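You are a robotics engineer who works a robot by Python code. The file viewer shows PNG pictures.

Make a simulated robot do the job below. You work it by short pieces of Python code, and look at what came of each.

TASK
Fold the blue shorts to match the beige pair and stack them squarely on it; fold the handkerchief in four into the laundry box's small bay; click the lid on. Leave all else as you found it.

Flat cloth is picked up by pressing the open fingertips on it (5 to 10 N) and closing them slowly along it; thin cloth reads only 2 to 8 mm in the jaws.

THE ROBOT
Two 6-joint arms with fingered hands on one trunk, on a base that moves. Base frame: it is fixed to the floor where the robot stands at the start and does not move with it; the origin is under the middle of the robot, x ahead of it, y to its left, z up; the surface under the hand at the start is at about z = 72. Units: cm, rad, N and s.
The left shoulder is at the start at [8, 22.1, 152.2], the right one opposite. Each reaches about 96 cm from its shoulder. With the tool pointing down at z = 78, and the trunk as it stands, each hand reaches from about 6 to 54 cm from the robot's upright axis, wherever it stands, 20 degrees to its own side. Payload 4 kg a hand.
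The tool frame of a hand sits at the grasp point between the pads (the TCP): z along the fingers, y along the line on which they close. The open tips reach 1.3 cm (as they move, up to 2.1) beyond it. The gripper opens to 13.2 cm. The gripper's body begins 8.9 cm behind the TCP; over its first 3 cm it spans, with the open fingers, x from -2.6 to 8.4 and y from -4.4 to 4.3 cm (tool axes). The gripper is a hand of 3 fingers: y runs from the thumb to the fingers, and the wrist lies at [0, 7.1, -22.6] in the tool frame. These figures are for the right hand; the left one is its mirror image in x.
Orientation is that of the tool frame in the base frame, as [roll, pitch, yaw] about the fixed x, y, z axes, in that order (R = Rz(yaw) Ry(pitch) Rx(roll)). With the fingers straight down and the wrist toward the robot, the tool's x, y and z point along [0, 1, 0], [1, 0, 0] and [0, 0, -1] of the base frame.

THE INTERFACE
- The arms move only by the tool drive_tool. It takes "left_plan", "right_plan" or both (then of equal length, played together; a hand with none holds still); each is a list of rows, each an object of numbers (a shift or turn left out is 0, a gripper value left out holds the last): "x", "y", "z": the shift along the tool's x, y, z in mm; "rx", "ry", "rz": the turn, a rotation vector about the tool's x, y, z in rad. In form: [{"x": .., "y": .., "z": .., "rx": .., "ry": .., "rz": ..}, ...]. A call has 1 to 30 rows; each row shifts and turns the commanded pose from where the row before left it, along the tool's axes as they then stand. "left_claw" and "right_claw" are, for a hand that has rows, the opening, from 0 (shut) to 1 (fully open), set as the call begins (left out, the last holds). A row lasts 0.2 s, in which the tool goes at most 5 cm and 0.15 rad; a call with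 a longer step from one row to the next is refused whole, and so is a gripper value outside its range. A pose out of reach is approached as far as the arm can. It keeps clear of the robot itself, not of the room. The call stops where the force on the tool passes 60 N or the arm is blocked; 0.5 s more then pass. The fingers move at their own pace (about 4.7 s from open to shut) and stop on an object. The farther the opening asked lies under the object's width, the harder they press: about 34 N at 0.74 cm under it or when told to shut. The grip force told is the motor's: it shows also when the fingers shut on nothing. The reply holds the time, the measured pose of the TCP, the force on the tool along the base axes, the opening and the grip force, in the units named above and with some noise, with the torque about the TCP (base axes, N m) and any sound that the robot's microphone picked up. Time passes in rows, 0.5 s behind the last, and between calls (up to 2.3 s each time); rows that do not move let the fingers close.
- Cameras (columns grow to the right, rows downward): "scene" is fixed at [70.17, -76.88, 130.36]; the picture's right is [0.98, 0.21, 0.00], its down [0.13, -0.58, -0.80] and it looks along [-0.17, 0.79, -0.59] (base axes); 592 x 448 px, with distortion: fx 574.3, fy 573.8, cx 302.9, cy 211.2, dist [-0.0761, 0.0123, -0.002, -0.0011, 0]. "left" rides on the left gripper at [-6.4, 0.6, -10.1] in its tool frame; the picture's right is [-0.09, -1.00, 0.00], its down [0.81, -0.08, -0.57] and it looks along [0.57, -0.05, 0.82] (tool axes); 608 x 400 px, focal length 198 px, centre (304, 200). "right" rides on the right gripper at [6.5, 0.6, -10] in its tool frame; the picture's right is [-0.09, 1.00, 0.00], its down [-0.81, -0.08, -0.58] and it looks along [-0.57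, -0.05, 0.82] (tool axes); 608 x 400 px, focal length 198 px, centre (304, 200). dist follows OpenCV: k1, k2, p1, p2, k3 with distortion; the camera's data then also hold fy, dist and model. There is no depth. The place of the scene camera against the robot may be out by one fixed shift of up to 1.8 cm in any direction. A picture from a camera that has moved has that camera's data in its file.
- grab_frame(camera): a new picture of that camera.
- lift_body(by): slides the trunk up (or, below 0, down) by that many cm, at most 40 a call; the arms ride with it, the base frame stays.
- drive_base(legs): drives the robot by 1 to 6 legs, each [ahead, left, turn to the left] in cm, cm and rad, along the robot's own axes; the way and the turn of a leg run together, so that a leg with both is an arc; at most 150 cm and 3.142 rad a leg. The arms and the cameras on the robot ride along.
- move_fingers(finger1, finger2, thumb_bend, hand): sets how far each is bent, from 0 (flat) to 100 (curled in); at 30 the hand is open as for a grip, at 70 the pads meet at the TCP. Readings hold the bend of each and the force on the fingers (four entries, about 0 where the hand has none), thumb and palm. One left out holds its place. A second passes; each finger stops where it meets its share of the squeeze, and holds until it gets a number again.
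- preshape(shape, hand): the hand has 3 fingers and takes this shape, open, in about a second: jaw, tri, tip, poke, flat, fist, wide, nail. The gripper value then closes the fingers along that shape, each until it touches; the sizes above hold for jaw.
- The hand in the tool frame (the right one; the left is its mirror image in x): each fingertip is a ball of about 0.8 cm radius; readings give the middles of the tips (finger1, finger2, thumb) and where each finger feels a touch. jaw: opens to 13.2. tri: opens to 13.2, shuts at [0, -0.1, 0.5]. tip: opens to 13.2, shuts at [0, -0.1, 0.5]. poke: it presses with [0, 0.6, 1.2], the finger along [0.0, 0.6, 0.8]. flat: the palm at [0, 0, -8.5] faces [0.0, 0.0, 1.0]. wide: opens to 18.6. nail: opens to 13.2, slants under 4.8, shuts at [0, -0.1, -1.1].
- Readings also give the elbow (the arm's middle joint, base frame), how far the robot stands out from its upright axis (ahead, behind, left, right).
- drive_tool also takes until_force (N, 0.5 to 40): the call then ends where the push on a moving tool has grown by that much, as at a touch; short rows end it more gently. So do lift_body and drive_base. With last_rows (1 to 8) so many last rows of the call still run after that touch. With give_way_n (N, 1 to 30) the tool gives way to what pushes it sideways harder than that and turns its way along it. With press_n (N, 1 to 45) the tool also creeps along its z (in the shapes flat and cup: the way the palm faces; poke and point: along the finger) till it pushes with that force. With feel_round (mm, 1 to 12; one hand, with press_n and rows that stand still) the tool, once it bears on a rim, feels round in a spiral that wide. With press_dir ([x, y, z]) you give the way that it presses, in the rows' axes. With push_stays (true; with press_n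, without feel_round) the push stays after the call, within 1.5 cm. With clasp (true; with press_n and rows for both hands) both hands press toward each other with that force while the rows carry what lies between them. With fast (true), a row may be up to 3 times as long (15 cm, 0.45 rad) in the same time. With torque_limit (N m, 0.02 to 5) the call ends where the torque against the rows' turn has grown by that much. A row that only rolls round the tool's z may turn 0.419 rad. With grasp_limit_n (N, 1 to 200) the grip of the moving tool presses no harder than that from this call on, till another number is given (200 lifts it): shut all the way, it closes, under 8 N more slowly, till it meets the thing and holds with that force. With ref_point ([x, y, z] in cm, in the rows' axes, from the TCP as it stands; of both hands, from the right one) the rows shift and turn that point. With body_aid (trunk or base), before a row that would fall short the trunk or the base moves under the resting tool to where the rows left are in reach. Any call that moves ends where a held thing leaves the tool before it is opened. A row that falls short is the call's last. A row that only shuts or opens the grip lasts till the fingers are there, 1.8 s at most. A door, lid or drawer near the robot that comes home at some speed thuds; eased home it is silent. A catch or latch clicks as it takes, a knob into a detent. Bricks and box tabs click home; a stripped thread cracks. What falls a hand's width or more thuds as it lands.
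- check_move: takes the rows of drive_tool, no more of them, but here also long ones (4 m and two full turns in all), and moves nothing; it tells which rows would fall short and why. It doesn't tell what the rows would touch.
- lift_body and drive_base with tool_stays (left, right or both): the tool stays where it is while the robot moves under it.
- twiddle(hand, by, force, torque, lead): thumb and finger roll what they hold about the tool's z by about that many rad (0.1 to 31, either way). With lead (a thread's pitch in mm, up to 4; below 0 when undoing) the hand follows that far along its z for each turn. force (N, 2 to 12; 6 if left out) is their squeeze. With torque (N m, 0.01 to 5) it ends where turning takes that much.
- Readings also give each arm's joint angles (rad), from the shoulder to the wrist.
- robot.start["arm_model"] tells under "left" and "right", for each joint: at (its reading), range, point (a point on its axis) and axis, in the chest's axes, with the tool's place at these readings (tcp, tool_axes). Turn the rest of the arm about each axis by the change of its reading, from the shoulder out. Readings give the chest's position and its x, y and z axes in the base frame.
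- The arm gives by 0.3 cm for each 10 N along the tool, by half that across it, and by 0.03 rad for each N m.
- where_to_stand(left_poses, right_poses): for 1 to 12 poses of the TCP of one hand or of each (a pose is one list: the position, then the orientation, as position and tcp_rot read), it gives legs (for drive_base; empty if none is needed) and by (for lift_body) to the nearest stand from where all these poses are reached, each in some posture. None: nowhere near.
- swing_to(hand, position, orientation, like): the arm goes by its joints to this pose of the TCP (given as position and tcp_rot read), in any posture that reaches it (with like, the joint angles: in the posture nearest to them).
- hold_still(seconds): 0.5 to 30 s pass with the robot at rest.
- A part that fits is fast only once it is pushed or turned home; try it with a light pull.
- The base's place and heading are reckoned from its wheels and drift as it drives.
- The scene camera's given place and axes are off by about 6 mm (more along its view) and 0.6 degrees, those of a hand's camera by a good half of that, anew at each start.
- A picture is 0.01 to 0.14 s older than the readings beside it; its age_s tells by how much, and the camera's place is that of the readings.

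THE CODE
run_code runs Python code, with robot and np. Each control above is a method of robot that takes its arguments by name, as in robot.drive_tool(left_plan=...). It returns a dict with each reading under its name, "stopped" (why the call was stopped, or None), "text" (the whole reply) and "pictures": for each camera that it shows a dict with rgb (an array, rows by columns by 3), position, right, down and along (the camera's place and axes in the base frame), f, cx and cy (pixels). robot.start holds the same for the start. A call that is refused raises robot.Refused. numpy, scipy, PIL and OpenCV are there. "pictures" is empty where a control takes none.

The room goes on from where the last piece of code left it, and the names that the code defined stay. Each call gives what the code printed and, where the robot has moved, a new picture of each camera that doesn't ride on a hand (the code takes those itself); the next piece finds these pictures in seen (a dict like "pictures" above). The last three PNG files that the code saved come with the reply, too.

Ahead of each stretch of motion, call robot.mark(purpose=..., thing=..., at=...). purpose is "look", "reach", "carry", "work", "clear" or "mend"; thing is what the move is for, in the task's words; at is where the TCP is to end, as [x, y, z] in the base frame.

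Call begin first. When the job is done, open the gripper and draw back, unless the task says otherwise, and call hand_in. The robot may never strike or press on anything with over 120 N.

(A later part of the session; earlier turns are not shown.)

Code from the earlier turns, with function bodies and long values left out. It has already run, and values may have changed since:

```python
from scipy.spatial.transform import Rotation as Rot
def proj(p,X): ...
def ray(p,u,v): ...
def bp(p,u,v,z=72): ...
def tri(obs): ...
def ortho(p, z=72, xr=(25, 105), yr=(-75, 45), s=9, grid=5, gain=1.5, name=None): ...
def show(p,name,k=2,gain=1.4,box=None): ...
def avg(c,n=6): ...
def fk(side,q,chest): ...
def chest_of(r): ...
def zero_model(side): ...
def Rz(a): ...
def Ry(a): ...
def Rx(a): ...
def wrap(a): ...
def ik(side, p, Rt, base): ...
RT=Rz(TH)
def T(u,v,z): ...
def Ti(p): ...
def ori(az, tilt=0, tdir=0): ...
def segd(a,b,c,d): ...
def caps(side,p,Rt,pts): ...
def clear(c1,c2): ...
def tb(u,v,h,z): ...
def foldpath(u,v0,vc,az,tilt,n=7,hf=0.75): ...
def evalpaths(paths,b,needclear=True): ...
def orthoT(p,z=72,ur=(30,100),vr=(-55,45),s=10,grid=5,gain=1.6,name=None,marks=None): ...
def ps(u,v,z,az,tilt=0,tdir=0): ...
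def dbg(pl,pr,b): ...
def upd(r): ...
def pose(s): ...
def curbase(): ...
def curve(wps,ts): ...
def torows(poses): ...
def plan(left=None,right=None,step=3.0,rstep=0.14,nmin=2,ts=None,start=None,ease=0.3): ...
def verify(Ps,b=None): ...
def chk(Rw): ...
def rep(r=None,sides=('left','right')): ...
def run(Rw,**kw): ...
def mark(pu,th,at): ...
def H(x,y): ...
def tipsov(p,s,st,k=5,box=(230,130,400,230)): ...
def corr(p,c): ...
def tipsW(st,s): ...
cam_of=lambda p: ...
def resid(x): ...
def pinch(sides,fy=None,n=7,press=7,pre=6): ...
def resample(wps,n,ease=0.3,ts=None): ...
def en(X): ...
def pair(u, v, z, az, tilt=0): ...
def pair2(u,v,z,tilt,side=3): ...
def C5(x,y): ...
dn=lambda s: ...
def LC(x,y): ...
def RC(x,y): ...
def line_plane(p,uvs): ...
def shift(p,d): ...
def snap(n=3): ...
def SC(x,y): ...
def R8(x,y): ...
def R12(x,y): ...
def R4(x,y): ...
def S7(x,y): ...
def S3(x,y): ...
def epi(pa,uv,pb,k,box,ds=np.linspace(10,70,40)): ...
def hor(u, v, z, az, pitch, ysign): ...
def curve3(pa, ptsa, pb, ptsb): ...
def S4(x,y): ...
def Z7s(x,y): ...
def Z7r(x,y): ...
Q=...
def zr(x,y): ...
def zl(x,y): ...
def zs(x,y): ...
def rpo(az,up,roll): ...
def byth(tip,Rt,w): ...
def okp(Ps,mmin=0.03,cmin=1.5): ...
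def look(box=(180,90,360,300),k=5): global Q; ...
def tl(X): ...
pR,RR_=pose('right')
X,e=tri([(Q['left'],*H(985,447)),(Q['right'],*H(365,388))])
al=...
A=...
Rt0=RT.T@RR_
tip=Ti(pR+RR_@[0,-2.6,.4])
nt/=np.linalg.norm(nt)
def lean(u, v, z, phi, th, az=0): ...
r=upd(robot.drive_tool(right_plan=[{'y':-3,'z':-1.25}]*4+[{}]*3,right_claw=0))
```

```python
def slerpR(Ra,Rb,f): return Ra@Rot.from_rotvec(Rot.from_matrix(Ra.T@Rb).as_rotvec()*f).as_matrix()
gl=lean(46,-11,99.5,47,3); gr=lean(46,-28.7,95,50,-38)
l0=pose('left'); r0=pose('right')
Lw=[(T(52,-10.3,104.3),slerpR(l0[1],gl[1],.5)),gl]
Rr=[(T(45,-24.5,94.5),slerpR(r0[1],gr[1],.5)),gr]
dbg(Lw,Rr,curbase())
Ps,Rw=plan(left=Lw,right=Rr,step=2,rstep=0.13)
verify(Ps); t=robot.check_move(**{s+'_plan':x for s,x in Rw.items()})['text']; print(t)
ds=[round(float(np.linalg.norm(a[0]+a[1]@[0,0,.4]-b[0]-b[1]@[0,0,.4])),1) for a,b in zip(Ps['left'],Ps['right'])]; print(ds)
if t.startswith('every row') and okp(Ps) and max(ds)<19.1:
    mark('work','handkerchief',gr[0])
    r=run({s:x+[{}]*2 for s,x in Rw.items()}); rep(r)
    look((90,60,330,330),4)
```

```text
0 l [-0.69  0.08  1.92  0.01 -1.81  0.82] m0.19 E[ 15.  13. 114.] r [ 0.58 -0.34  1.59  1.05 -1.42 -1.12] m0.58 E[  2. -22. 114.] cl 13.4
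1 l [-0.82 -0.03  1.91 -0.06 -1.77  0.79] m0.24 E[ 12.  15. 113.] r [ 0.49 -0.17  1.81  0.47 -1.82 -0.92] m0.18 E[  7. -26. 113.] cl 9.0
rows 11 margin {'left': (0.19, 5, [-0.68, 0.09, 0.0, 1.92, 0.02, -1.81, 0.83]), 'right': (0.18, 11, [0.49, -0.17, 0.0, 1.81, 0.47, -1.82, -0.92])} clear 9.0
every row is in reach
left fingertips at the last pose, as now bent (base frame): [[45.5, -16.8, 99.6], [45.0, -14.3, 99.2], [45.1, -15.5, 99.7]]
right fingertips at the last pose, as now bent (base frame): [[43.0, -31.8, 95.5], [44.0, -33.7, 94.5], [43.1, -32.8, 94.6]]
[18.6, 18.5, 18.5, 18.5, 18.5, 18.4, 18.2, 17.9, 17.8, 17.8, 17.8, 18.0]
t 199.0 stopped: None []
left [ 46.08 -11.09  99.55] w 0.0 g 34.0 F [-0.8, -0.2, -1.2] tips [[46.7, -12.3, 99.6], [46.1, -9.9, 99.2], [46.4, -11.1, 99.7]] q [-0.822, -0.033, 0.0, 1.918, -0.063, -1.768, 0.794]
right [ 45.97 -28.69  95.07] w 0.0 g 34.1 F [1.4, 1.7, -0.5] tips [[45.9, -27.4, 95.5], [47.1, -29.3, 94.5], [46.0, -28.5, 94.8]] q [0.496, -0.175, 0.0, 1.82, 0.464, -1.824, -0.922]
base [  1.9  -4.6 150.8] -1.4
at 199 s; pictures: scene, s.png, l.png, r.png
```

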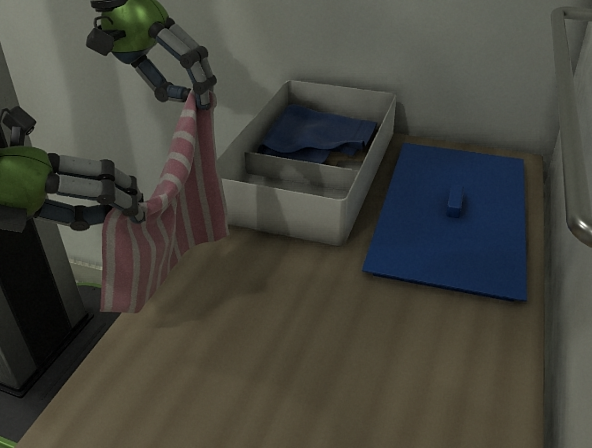

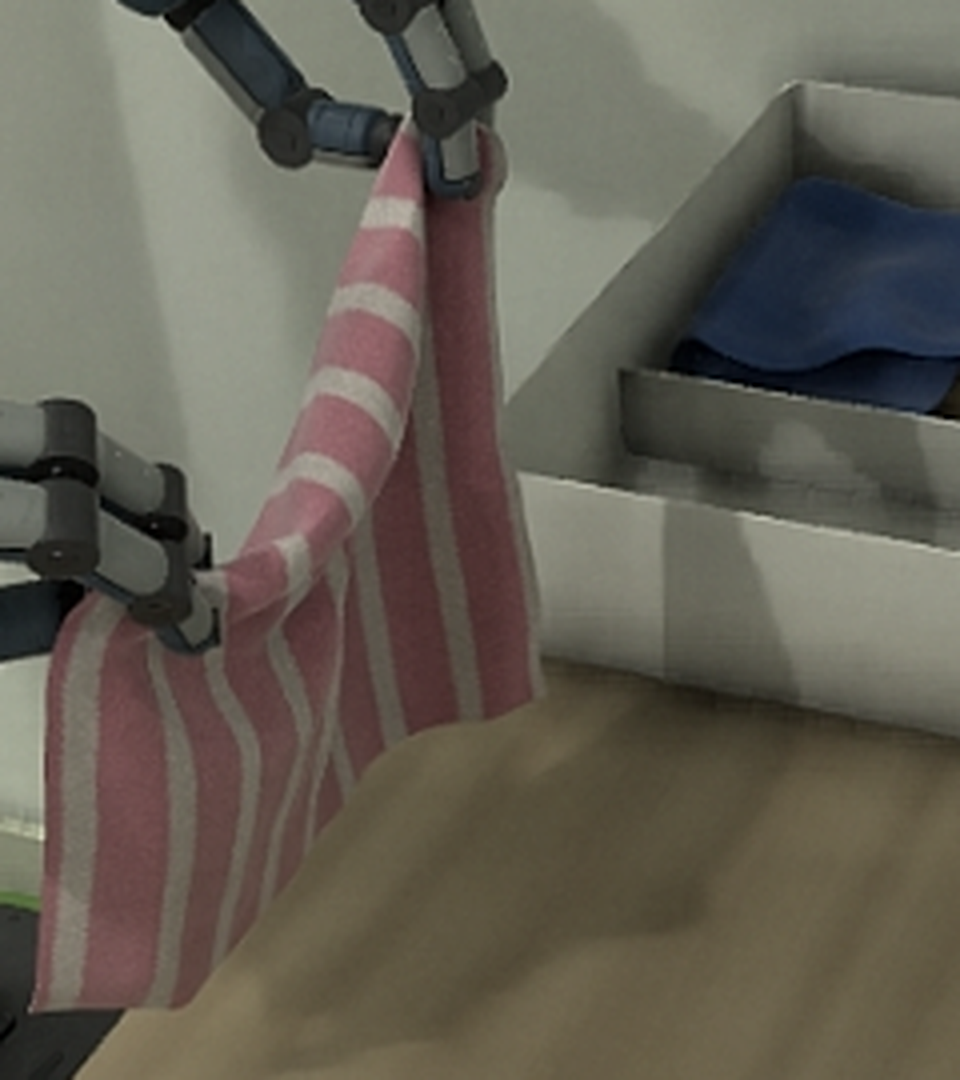

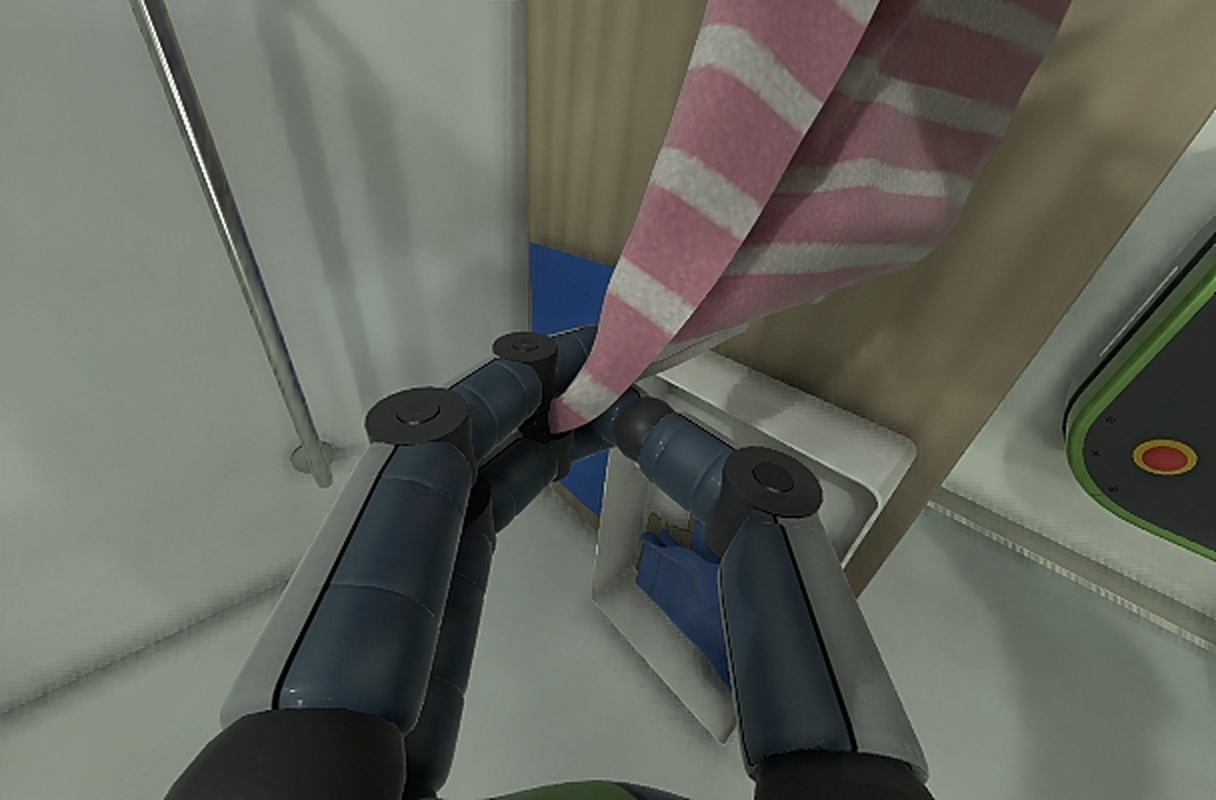

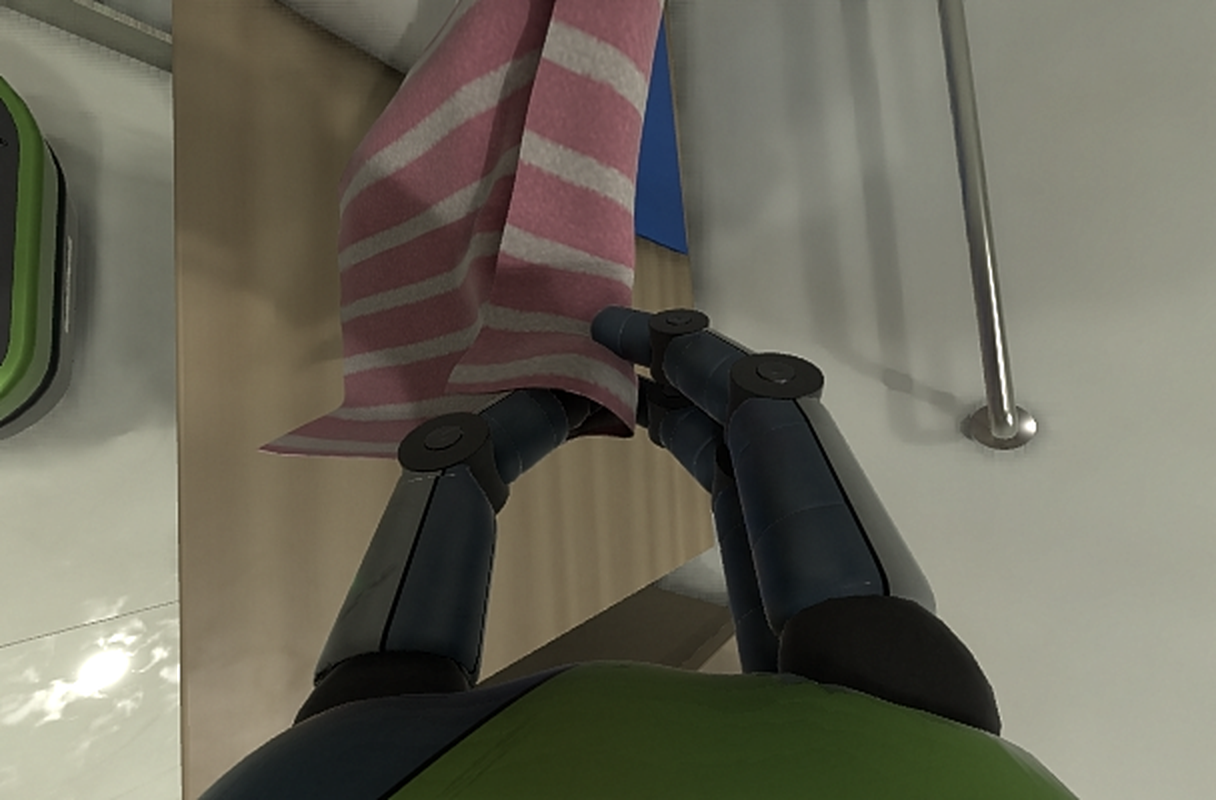

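```python
def s4(x,y): return (Q['scene'],90+x/4-.5,60+y/4-.5)
pR,RR_=pose('right'); pL,RL=pose('left')
X,e=tri([s4(32,1010),(Q['right'],*H(260,449))]); print('C4',np.round(Ti(X),1),e)
X,e=tri([s4(547,692),(Q['left'],*H(822,299))]); print('C2',np.round(Ti(X),1),e)
Bc=curve3(Q['scene'],[s4(*p)[1:] for p in [(100,1008),(180,1003),(215,970),(270,900),(315,835),(350,795),(400,740),(470,720)]],Q['right'],[H(*p) for p in [(260,449),(300,430),(343,405),(344,340),(340,260),(342,205),(365,140),(405,72),(440,20)]])
print('B',[np.round(Ti(x),1).tolist() for x in Bc])
# edge A at the stripes (left and right cameras)
for l_,r_ in [((868,10),(500,243)),((812,118),(521,145)),((750,222),(548,38))]:
    X,e=tri([(Q['left'],*H(*l_)),(Q['right'],*H(*r_))]); print('A',np.round(Ti(X),1),e)
for l_,r_ in [((868,10),(521,145)),((812,118),(548,38))]:
    X,e=tri([(Q['left'],*H(*l_)),(Q['right'],*H(*r_))]); print('A alt',np.round(Ti(X),1),e)
show(Q['left'],'l.png',7,1.5,(250,140,380,240)); show(Q['right'],'r.png',6,1.7,(190,100,340,240))
```

```text
C4 [ 39.1 -30.5  79.5] [array([ 0.6, -0.2]), array([-0.8,  0.7])]
C2 [ 47.4 -10.8  78.9] [array([0., 0.]), array([-0.,  0.])]
B [[40.8, -29.6, 79.2], [42.6, -28.2, 78.6], [42.8, -26.4, 78.4], [42.9, -23.0, 78.4], [42.8, -19.9, 78.5], [43.0, -17.6, 78.5], [43.6, -14.9, 79.0], [44.7, -11.8, 77.8]]
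A [ 46.3 -22.2  88.8] [array([-0.7, -0.3]), array([-0.6, -0.2])]
A [ 46.1 -19.   91. ] [array([-0.6, -0.2]), array([-0.5, -0.2])]
A [ 46.3 -15.8  92.8] [array([0.2, 0.1]), array([0.2, 0.1])]
A alt [ 44.5 -20.9  93.2] [array([-0.5, -0.2]), array([-0.5, -0.2])]
A alt [ 44.4 -18.5  94.9] [array([-1.5, -0.6]), array([-1.3, -0.7])]
at 199 s; pictures: l.png, r.png
```

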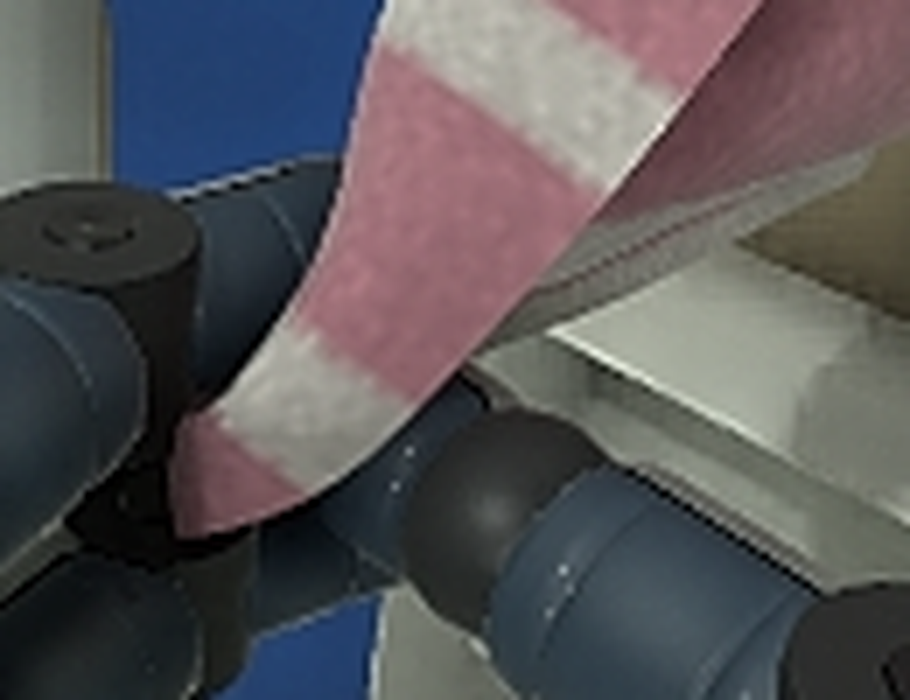

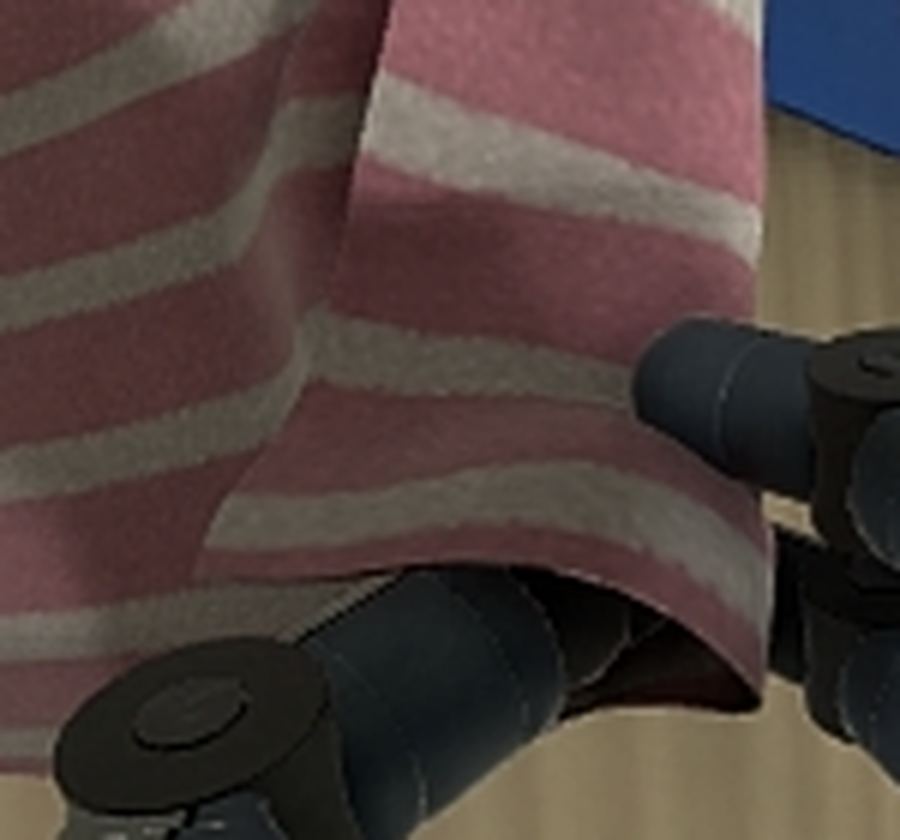

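```python
b0=curbase()
for zc in (150.8,146,143):
    print(zc)
    dbg([lean(41,-10.5,94.5,47,3),lean(51,-10.5,89,45,3),lean(59,-10.5,85,42,3),lean(47,-10.5,79,42,3),lean(47,-10.5,73.6,22,3)],
        [lean(41.5,-29.2,91,50,-38),lean(51,-29.2,85.5,48,-38),lean(58,-29.2,81.7,46,-38),lean(47,-29.2,77,46,-38),lean(50.5,-29.2,73.8,22,-38)],(b0[0],b0[1],b0[2],zc))
```

```text
150.8
0 l [-0.92 -0.14  1.88 -0.07 -1.63  0.9 ] m0.38 E[  9.  19. 113.] r [ 0.58 -0.25  1.76  0.44 -1.75 -1.06] m0.26 E[  5. -24. 114.] cl 9.7
1 l [-0.7   0.05  1.52 -0.03 -1.48  0.69] m0.53 E[ 15.  13. 114.] r [ 0.43  0.02  1.34  0.45 -1.57 -0.97] m0.43 E[ 13. -29. 113.] cl 9.7
2 l [-0.57  0.28  1.12  0.01 -1.35  0.56] m0.66 E[ 22.   9. 116.] r [ 0.35  0.28  0.89  0.46 -1.4  -0.97] m0.53 E[ 22. -32. 116.] cl 9.9
3 l [-0.75  0.06  1.22  0.   -1.23  0.74] m0.77 E[ 15.  13. 114.] r [ 0.47  0.05  1.05  0.43 -1.37 -1.1 ] m0.64 E[ 14. -29. 114.] cl 9.5
4 l [-0.63  0.32  0.76  0.23 -1.32  0.54] m0.40 E[ 22.   8. 116.] r out 
146
0 l [-0.92 -0.13  2.   -0.08 -1.77  0.89] m0.24 E[ 10.  18. 108.] r [ 0.58 -0.26  1.91  0.45 -1.87 -1.  ] m0.13 E[  4. -23. 109.] cl 9.7
1 l [-0.7   0.05  1.66 -0.03 -1.62  0.69] m0.39 E[ 14.  14. 109.] r [ 0.43 -0.02  1.52  0.45 -1.71 -0.91] m0.30 E[ 12. -28. 108.] cl 9.7
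2 l [-0.57  0.25  1.3   0.01 -1.51  0.56] m0.50 E[ 21.  10. 111.] r [ 0.35  0.21  1.14  0.45 -1.56 -0.89] m0.45 E[ 20. -31. 110.] cl 9.9
3 l [-0.75  0.02  1.42  0.   -1.39  0.74] m0.62 E[ 13.  14. 109.] r [ 0.47 -0.03  1.29  0.42 -1.53 -1.03] m0.48 E[ 11. -28. 108.] cl 9.5
4 l [-0.63  0.23  1.06  0.22 -1.52  0.59] m0.49 E[ 20.  10. 110.] r [ 0.35  0.32  0.78  0.31 -1.67 -0.79] m0.34 E[ 24. -33. 112.] cl 9.8
143
0 l [-0.92 -0.11  2.07 -0.08 -1.86  0.88] m0.15 E[ 10.  17. 105.] r [ 0.58 -0.26  2.    0.46 -1.95 -0.96] m0.05 E[  4. -23. 106.] cl 9.7
1 l [-0.7   0.06  1.74 -0.03 -1.71  0.69] m0.30 E[ 15.  13. 106.] r [ 0.43 -0.03  1.62  0.46 -1.79 -0.87] m0.22 E[ 12. -28. 105.] cl 9.7
2 l [-0.57  0.25  1.4   0.01 -1.6   0.57] m0.41 E[ 21.  10. 108.] r [ 0.35  0.18  1.27  0.45 -1.65 -0.85] m0.36 E[ 19. -31. 107.] cl 9.9
3 l [-0.75  0.    1.53  0.   -1.48  0.74] m0.53 E[ 13.  15. 106.] r [ 0.47 -0.06  1.42  0.42 -1.61 -0.99] m0.39 E[ 10. -28. 105.] cl 9.5
4 l [-0.63  0.19  1.19  0.22 -1.62  0.61] m0.39 E[ 19.  11. 107.] r [ 0.35  0.26  0.97  0.32 -1.79 -0.75] m0.21 E[ 22. -32. 108.] cl 9.8
at 199 s; pictures: none, as the robot has not moved
```

```python
mark('work','handkerchief',T(58.3,-29.2,81))
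r=upd(robot.lift_body(by=-4.8))
Lw=[lean(42.5,-10.5,94.4,47,3),lean(45.5,-10.5,92.3,46,3),lean(52,-10.5,88.7,45,3),lean(58.5,-10.5,85.8,43,3),lean(59.3,-10.5,84.0,42,3)]
Rr=[lean(43,-29.2,90.7,50,-38),lean(46,-29.2,88.6,49,-38),lean(52,-29.2,85.2,48,-38),lean(57.7,-29.2,82.4,46,-38),lean(58.3,-29.2,80.6,46,-38)]
Ps,Rw=plan(left=Lw,right=Rr,step=1.8,rstep=0.1)
verify(Ps); t=robot.check_move(**{s+'_plan':x for s,x in Rw.items()})['text']; print(t)
ds=[round(float(np.linalg.norm(a[0]+a[1]@[0,0,.4]-b[0]-b[1]@[0,0,.4])),1) for a,b in zip(Ps['left'],Ps['right'])]; print(ds)
if t.startswith('every row') and okp(Ps) and max(ds)<19.5:
    r=run(Rw); rep(r)
    look((130,130,370,370),4)
```

```text
rows 18 margin {'left': (0.23, 2, [-0.87, -0.09, 0.0, 1.97, -0.07, -1.77, 0.84]), 'right': (0.15, 4, [0.55, -0.22, 0.0, 1.86, 0.45, -1.86, -0.97])} clear 9.0
every row is in reach
left fingertips at the last pose, as now bent (base frame): [[58.6, -17.4, 83.8], [58.2, -14.9, 83.6], [58.3, -16.2, 84.0]]
right fingertips at the last pose, as now bent (base frame): [[55.2, -33.6, 81.0], [56.2, -35.5, 79.9], [55.2, -34.7, 80.4]]
[17.9, 18.2, 18.6, 18.8, 18.8, 18.8, 18.8, 18.8, 18.8, 18.8, 18.8, 18.7, 18.7, 18.7, 18.7, 18.7, 18.7, 18.8, 18.8]
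t 204.5 stopped: None []
left [ 59.34 -10.39  83.93] w 0.0 g 34.7 F [-0.6, -0.5, -1.5] tips [[60.0, -11.6, 83.9], [59.3, -9.2, 83.6], [59.7, -10.4, 84.0]] q [-0.574, 0.253, 0.0, 1.279, 0.01, -1.477, 0.567]
right [ 58.28 -29.24  80.51] w 0.0 g 33.4 F [2.0, 1.8, -0.3] tips [[58.3, -28.0, 80.9], [59.4, -29.9, 79.9], [58.3, -29.1, 80.3]] q [0.354, 0.222, 0.0, 1.103, 0.445, -1.538, -0.908]
base [  2.1  -4.6 145.9] -1.4
at 204 s; pictures: scene, s.png, l.png, r.png
```

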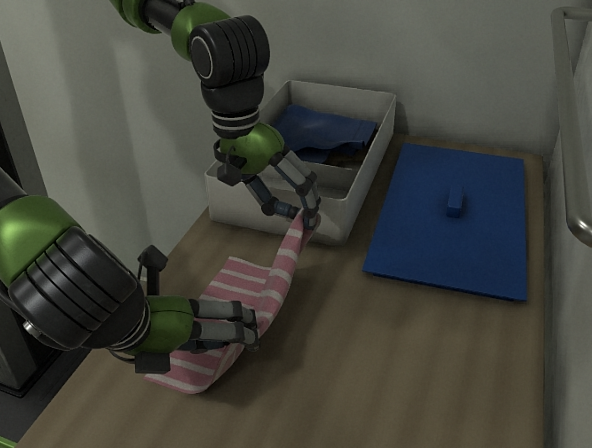

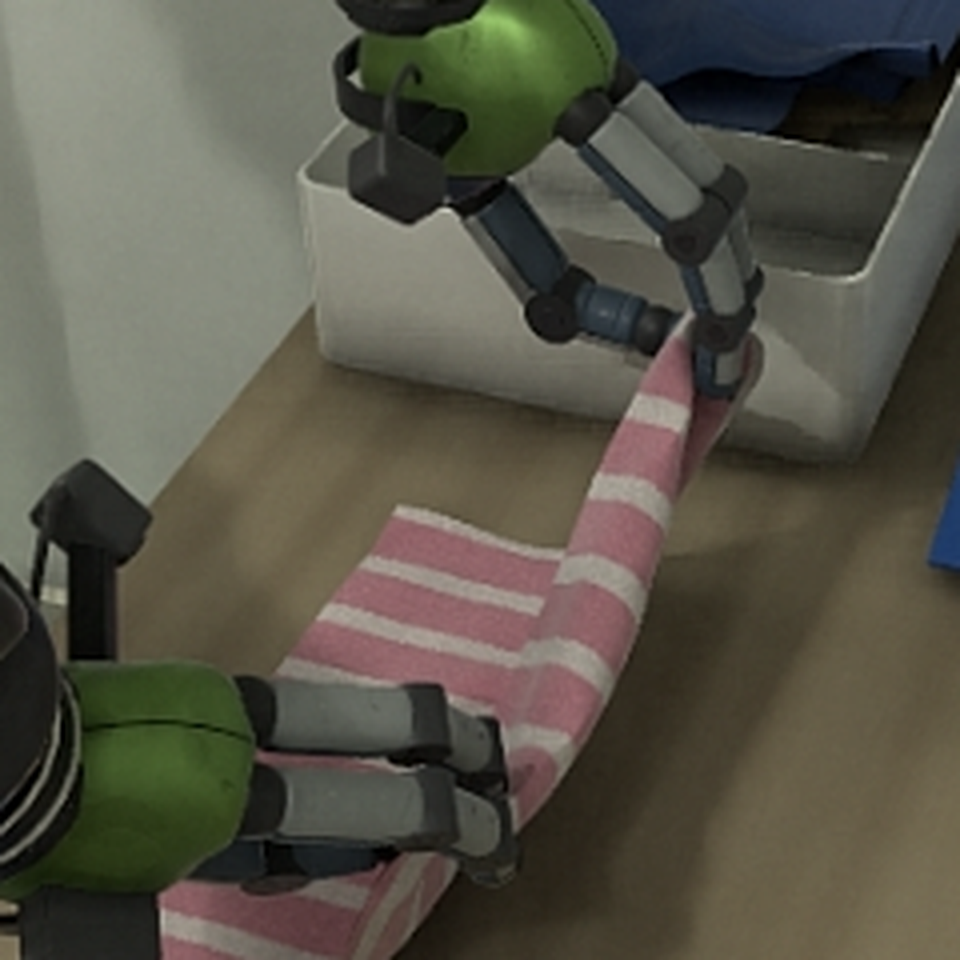

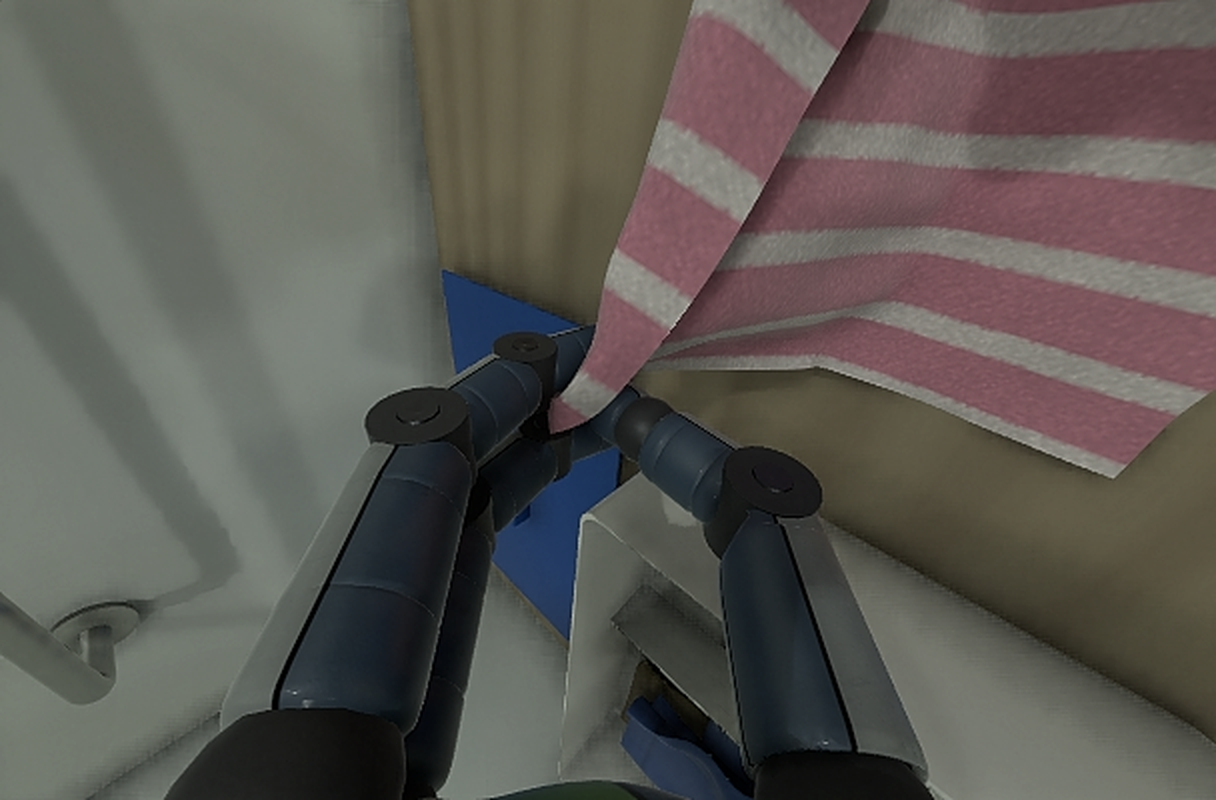

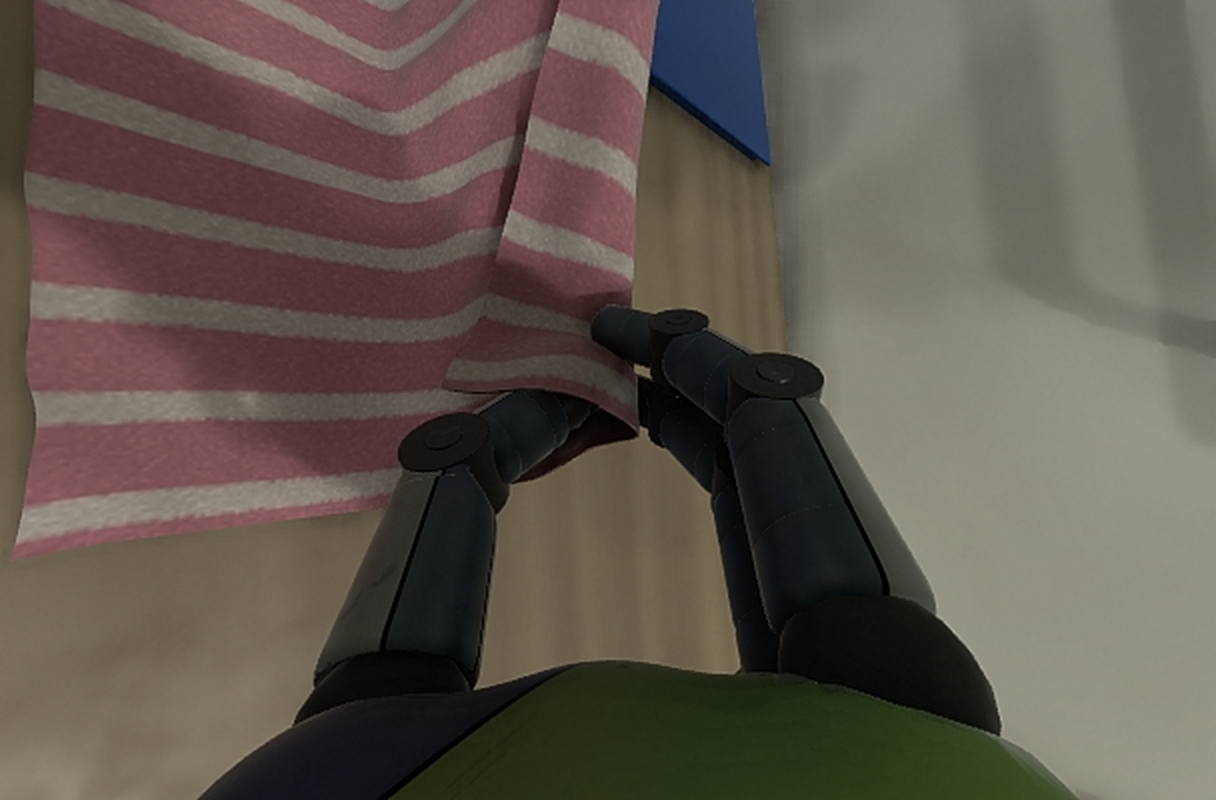

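```python
def s4(x,y): return (Q['scene'],130+x/4-.5,130+y/4-.5)
pR,RR_=pose('right'); pL,RL=pose('left')
X,e=tri([s4(397,506),(Q['left'],*H(1114,478))]); print('C2',np.round(Ti(X),1),e, np.round(Ti(bp(Q['left'],*H(1114,478),72.15)),1), np.round(Ti(bp(*s4(397,506),72.15)),1))
X,e=tri([(Q['scene'],145,375.5),(Q['right'],*H(13,558))]); print('C4',np.round(Ti(X),1),e, np.round(Ti(bp(Q['right'],*H(13,558),72.15)),1))
print('B',[np.round(Ti(bp(Q['right'],*H(*p),72.15)),1).tolist() for p in [(22,520),(35,408),(31,300),(25,190),(33,88)]])
print('alpha',[np.round(Ti(bp(Q['right'],*H(*p),72.15)),1).tolist() for p in [(130,541),(260,525),(385,508)]])
print('beta',[np.round(Ti(bp(Q['left'],*H(*p),72.15)),1).tolist() for p in [(1020,441),(920,402),(820,367)]])
for l_,r_ in [((822,70),(552,33)),((865,5),(527,130))]:
    X,e=tri([(Q['left'],*H(*l_)),(Q['right'],*H(*r_))]); print('A',np.round(Ti(X),1),e)
# C1: on its ray, at stripe spacing from the neighbours
for dd in np.arange(8,13,.5):
    pts=[Q['right']['position']+ray(Q['right'],*H(*p))*dd for p in [(443,390)]]
    print(dd,np.round(Ti(pts[0]),1),tl(pts[0]),end=' | ')
orthoT(Q['scene'],72.15,(38,66),(-38,-4),22,2,1.5,'o.png')
```

```text
C2 [46.3 -8.9 72.7] [array([-0.5, -0.1]), array([-2.1, -0.5])] [46.1 -8.7 72.2] [46.1 -8.4 72.2]
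C4 [ 45.8 -33.1  73.1] [array([-0.7, -0.1]), array([ 3. , -1.2])] [ 45.5 -33.3  72.2]
B [[45.6, -32.4, 72.2], [45.8, -29.5, 72.2], [45.7, -26.7, 72.2], [45.6, -23.8, 72.2], [45.7, -21.0, 72.2]]
alpha [[47.3, -33.3, 72.2], [50.1, -33.5, 72.2], [53.7, -33.6, 72.2]]
beta [[48.6, -8.8, 72.2], [51.9, -9.0, 72.2], [56.0, -9.0, 72.2]]
A [ 57.  -18.6  80.2] [array([-0.1, -0.1]), array([-0.1, -0. ])]
A [ 57.3 -20.2  78. ] [array([-1.1, -0.4]), array([-0.8, -0.4])]
8.0 [ 52.5 -30.   82.1] [ 2.6 -2.9 -4.7] | 8.5 [ 52.7 -30.   81.7] [ 2.4 -3.1 -4.3] | 9.0 [ 52.8 -29.9  81.2] [ 2.2 -3.3 -3.9] | 9.5 [ 53.  -29.9  80.7] [ 1.9 -3.5 -3.5] | 10.0 [ 53.2 -29.9  80.3] [ 1.7 -3.7 -3.1] | 10.5 [ 53.3 -29.8  79.8] [ 1.5 -4.  -2.7] | 11.0 [ 53.5 -29.8  79.3] [ 1.2 -4.2 -2.4] | 11.5 [ 53.7 -29.7  78.9] [ 1.  -4.4 -2. ] | 12.0 [ 53.8 -29.7  78.4] [ 0.7 -4.6 -1.6] | 12.5 [ 54.  -29.6  77.9] [ 0.5 -4.8 -1.2] |
at 204 s; pictures: o.png
```

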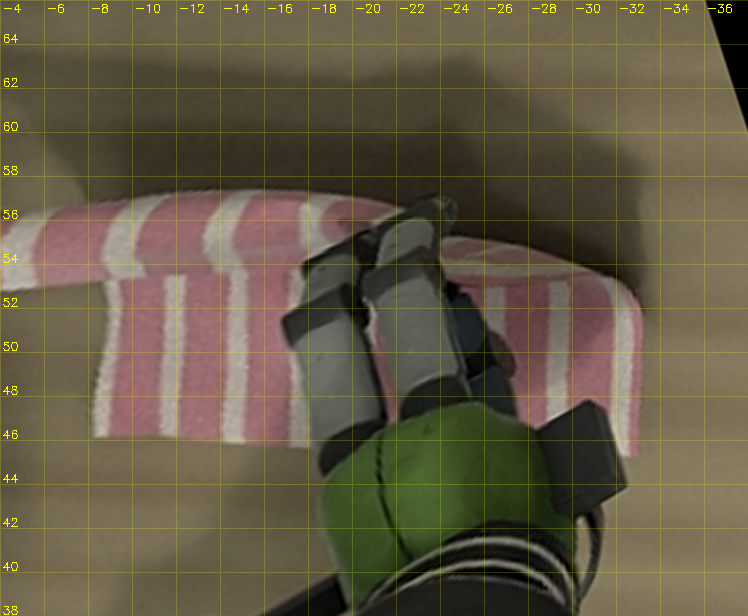

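```python
Lw=[lean(55.5,-10.3,82.9,48,3),lean(51,-10.2,81.3,52,3),lean(47.8,-10.1,79.2,54,3)]
Rr=[lean(55.5,-29.3,80.2,50,-38),lean(52,-29.4,79.6,53,-38),lean(49.3,-29.5,78.3,55,-38)]
Ps,Rw=plan(left=Lw,right=Rr,step=1.5,rstep=0.1)
verify(Ps); t=robot.check_move(**{s+'_plan':x for s,x in Rw.items()})['text']; print(t)
ds=[round(float(np.linalg.norm(a[0]+a[1]@[0,0,.4]-b[0]-b[1]@[0,0,.4])),1) for a,b in zip(Ps['left'],Ps['right'])]; print(ds)
if t.startswith('every row') and okp(Ps) and max(ds)<19.5:
    mark('work','handkerchief',Rr[-1][0])
    r=run(Rw); rep(r)
    look((110,180,330,420),4)
```

```text
rows 10 margin {'left': (0.54, 0, [-0.57, 0.26, 0.0, 1.27, 0.01, -1.47, 0.56]), 'right': (0.48, 0, [0.35, 0.23, 0.0, 1.09, 0.44, -1.53, -0.91])} clear 9.9
every row is in reach
left fingertips at the last pose, as now bent (base frame): [[47.2, -16.0, 79.3], [46.8, -13.5, 78.9], [46.8, -14.7, 79.4]]
right fingertips at the last pose, as now bent (base frame): [[46.2, -32.9, 78.8], [47.3, -34.9, 77.9], [46.3, -34.1, 78.1]]
[18.9, 18.9, 18.9, 18.9, 18.9, 19.0, 19.0, 19.0, 19.1, 19.2, 19.2]
t 207.0 stopped: None []
left [ 47.71 -10.06  79.18] w 0.0 g 33.7 F [-0.1, -0.5, -1.5] tips [[48.3, -11.3, 79.3], [47.8, -8.9, 78.8], [48.0, -10.1, 79.4]] q [-0.82, -0.04, 0.0, 1.426, -0.164, -1.206, 0.846]
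right [ 49.27 -29.43  78.35] w 0.0 g 33.6 F [2.3, 1.6, -0.2] tips [[49.2, -28.2, 78.8], [50.4, -30.1, 77.9], [49.3, -29.3, 78.1]] q [0.489, -0.038, 0.0, 1.304, 0.499, -1.426, -1.126]
base [  1.9  -4.6 145.9] -1.4
at 207 s; pictures: scene, s.png, l.png, r.png
```

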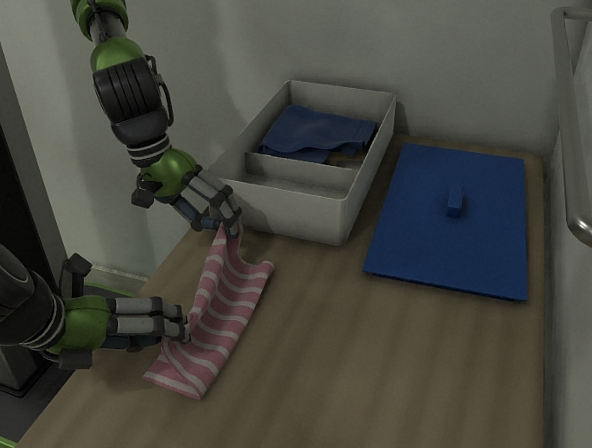

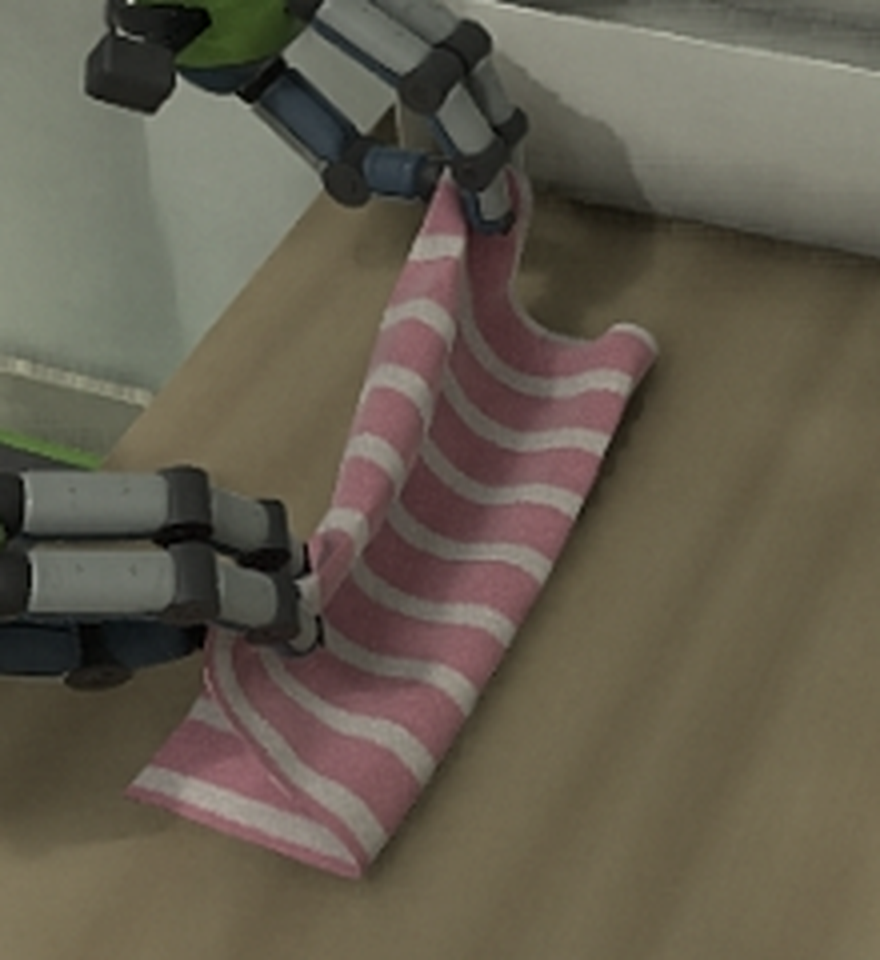

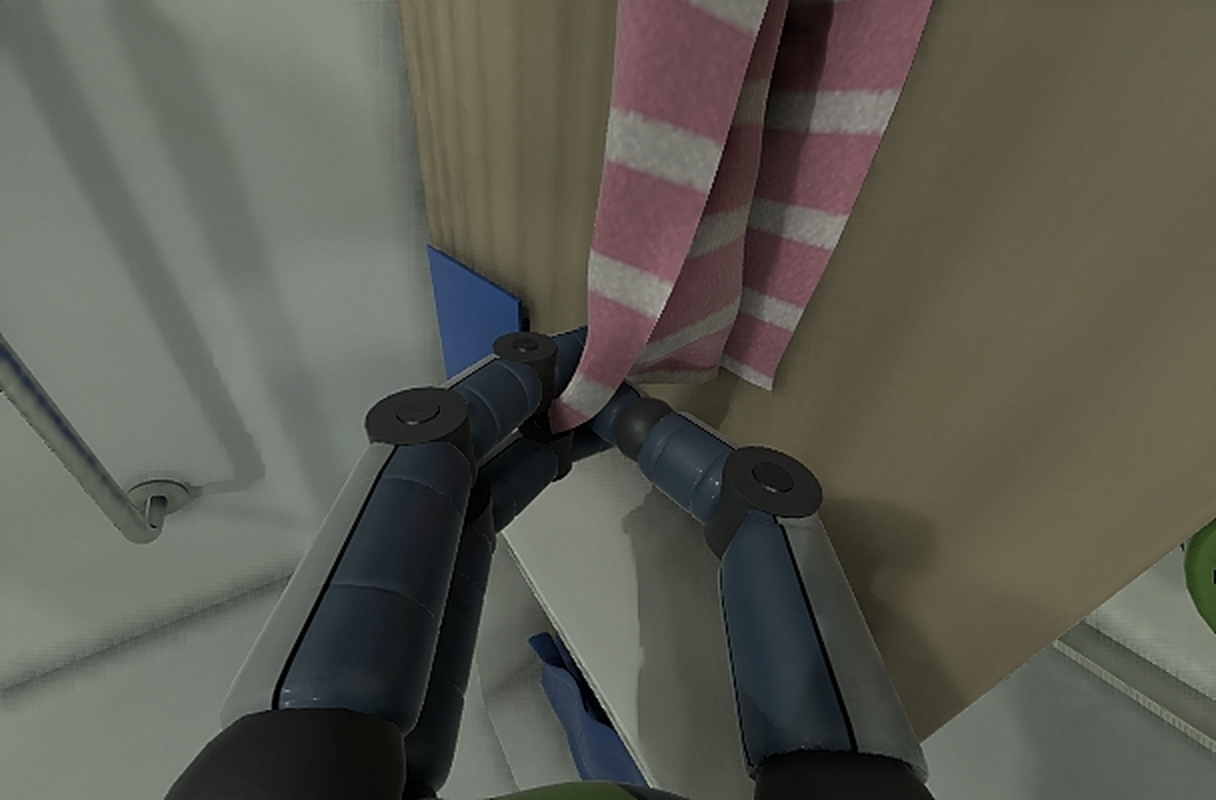

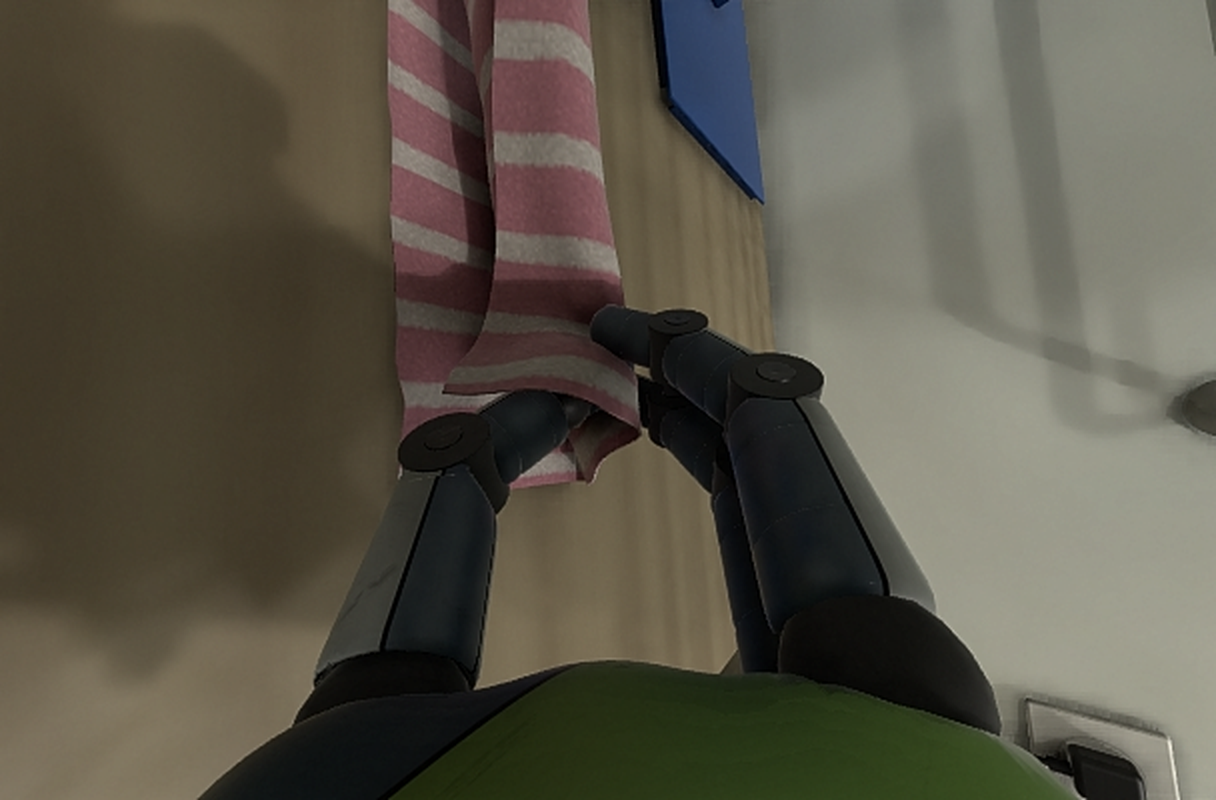

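```python
def s4(x,y): return (Q['scene'],110+x/4-.5,180+y/4-.5)
pR,RR_=pose('right'); pL,RL=pose('left')
print('fold',[np.round(Ti(bp(*s4(*p),z)),1).tolist() for p,z in [((657,347),73),((612,440),72.8),((548,575),72.7),((475,705),72.6),((430,778),72.6),((365,873),72.5)]])
print('C4',np.round(Ti(bp(*s4(127,795),72.3)),1),'C2',np.round(Ti(bp(Q['left'],*H(772,390),72.3)),1))
print('B left',[np.round(Ti(bp(Q['left'],*H(*p),72.2)),1).tolist() for p in [(797,318),(843,232),(892,110)]])
for l_,r_ in [((716,168),(495,40)),((760,12),(494,150)),((716,168),(494,150)),((760,12),(495,40))]:
    X,e=tri([(Q['left'],*H(*l_)),(Q['right'],*H(*r_))]); print('A',np.round(Ti(X),1),e)
bet=curve3(Q['scene'],[s4(*p)[1:] for p in [(527,200),(519,250),(511,290),(525,320),(560,338),(597,340),(625,324)]],Q['left'],[H(*p) for p in [(560,380),(600,382),(635,381),(680,382),(715,378),(722,360)]])
print('beta',[np.round(Ti(x),1).tolist() for x in bet])
print('beta on v=-9.3',[np.round(Ti(line_plane(Q['scene']['position'],ray(*s4(*p)),T(0,-9.3,0),RT@[0,1,0])),1).tolist() for p in [(527,200),(519,250),(511,290),(525,320),(560,338),(597,340),(625,324),(657,347)]] if True else '')
show(Q['left'],'l.png',5,1.4,(260,0,480,230)); show(Q['right'],'r.png',5,1.6,(170,60,340,260)); show(Q['scene'],'s.png',9,1.5,(190,205,290,305))
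```

```text
fold [[53.9, -9.3, 73.0], [54.0, -14.3, 72.8], [54.3, -20.9, 72.7], [54.1, -26.7, 72.6], [54.0, -29.8, 72.6], [53.5, -33.5, 72.5]]
C4 [ 45.2 -33.1  72.3] C2 [46.1 -9.1 72.3]
B left [[46.1, -12.0, 72.2], [45.6, -14.8, 72.2], [45.5, -17.8, 72.2]]
A [ 48.8 -16.2  74.5] [array([2.5, 0.2]), array([2. , 0.2])]
A [ 49.1 -19.9  73.6] [array([ 2.3, -0. ]), array([1.6, 0.1])]
A [ 52.5 -16.2  69.7] [array([5. , 0.1]), array([4.1, 0. ])]
A [ 46.9 -19.   76.6] [array([-0.6, -0. ]), array([-0.4, -0.1])]
beta [[49.3, -9.8, 79.2], [48.6, -9.4, 76.4], [48.0, -9.1, 74.1], [48.4, -9.0, 72.6], [49.4, -8.1, 71.1], [50.5, -7.0, 70.4], [51.5, -6.5, 71.1]]
Traceback (most recent call last):
  File "code105", line 10, in <module>
    print('beta on v=-9.3',[np.round(Ti(line_plane(Q['scene']['position'],ray(*s4(*p)),T(0,-9.3,0),RT@[0,1,0])),1).tolist() for p in [(527,200),(519,250),(511,290),(525,320),(560,338),(597,340),(625,324),(657,347)]] if True else '')
                                        ~~~~~~~~~~^^^^^^^^^^^^^^^^^^^^^^^^^^^^^^^^^^^^^^^^^^^^^^^^^^^^^^^^^^^^
TypeError: line_plane() takes 2 positional arguments but 4 were given
at 207 s; pictures: none, as the robot has not moved
```

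```python
def onv(o,v):
    p0=Ti(o[0]['position']); d=RT.T@ray(*o); return p0+d*(v-p0[1])/d[1]
def prof(pts,v):
    P=np.array([onv(s4(*p),v) for p in pts]); print(np.round(P[:,[0,2]],1).tolist(),'len %.1f'%np.linalg.norm(np.diff(P,axis=0),axis=1).sum())
prof([(527,200),(519,250),(511,290),(525,320),(560,338),(597,340),(625,324),(657,347)],-9.3)
prof([(212,640),(205,680),(230,730),(290,800),(340,845),(365,873)],-33.0)
for l_,r_ in [((668,298),(495,-60)),((716,168),(495,-60))]: pass
print('A pts'); 
A=curve3(Q['left'],[H(*p) for p in [(716,168),(738,90),(760,12)]],Q['right'],[H(*p) for p in [(494,240),(494,150),(495,40),(496,-60),(497,-200)]])
print([np.round(Ti(x),1).tolist() for x in A])
show(Q['left'],'l.png',5,1.4,(260,0,480,230)); show(Q['right'],'r.png',5,1.6,(170,60,340,260)); show(Q['scene'],'s.png',9,1.5,(190,205,290,305))
```

```text
[[49.1, 78.8], [48.6, 76.3], [48.1, 74.3], [48.6, 72.9], [50.0, 72.4], [51.5, 72.7], [52.7, 73.8], [53.9, 73.0]] len 12.2
[[49.6, 81.0], [49.0, 79.0], [49.5, 77.0], [51.1, 74.4], [52.5, 72.8], [53.2, 71.7]] len 10.6
A pts
[[46.8, -16.2, 77.2], [47.0, -17.7, 76.6], [47.3, -19.1, 76.1]]
at 207 s; pictures: l.png, r.png, s.png
```

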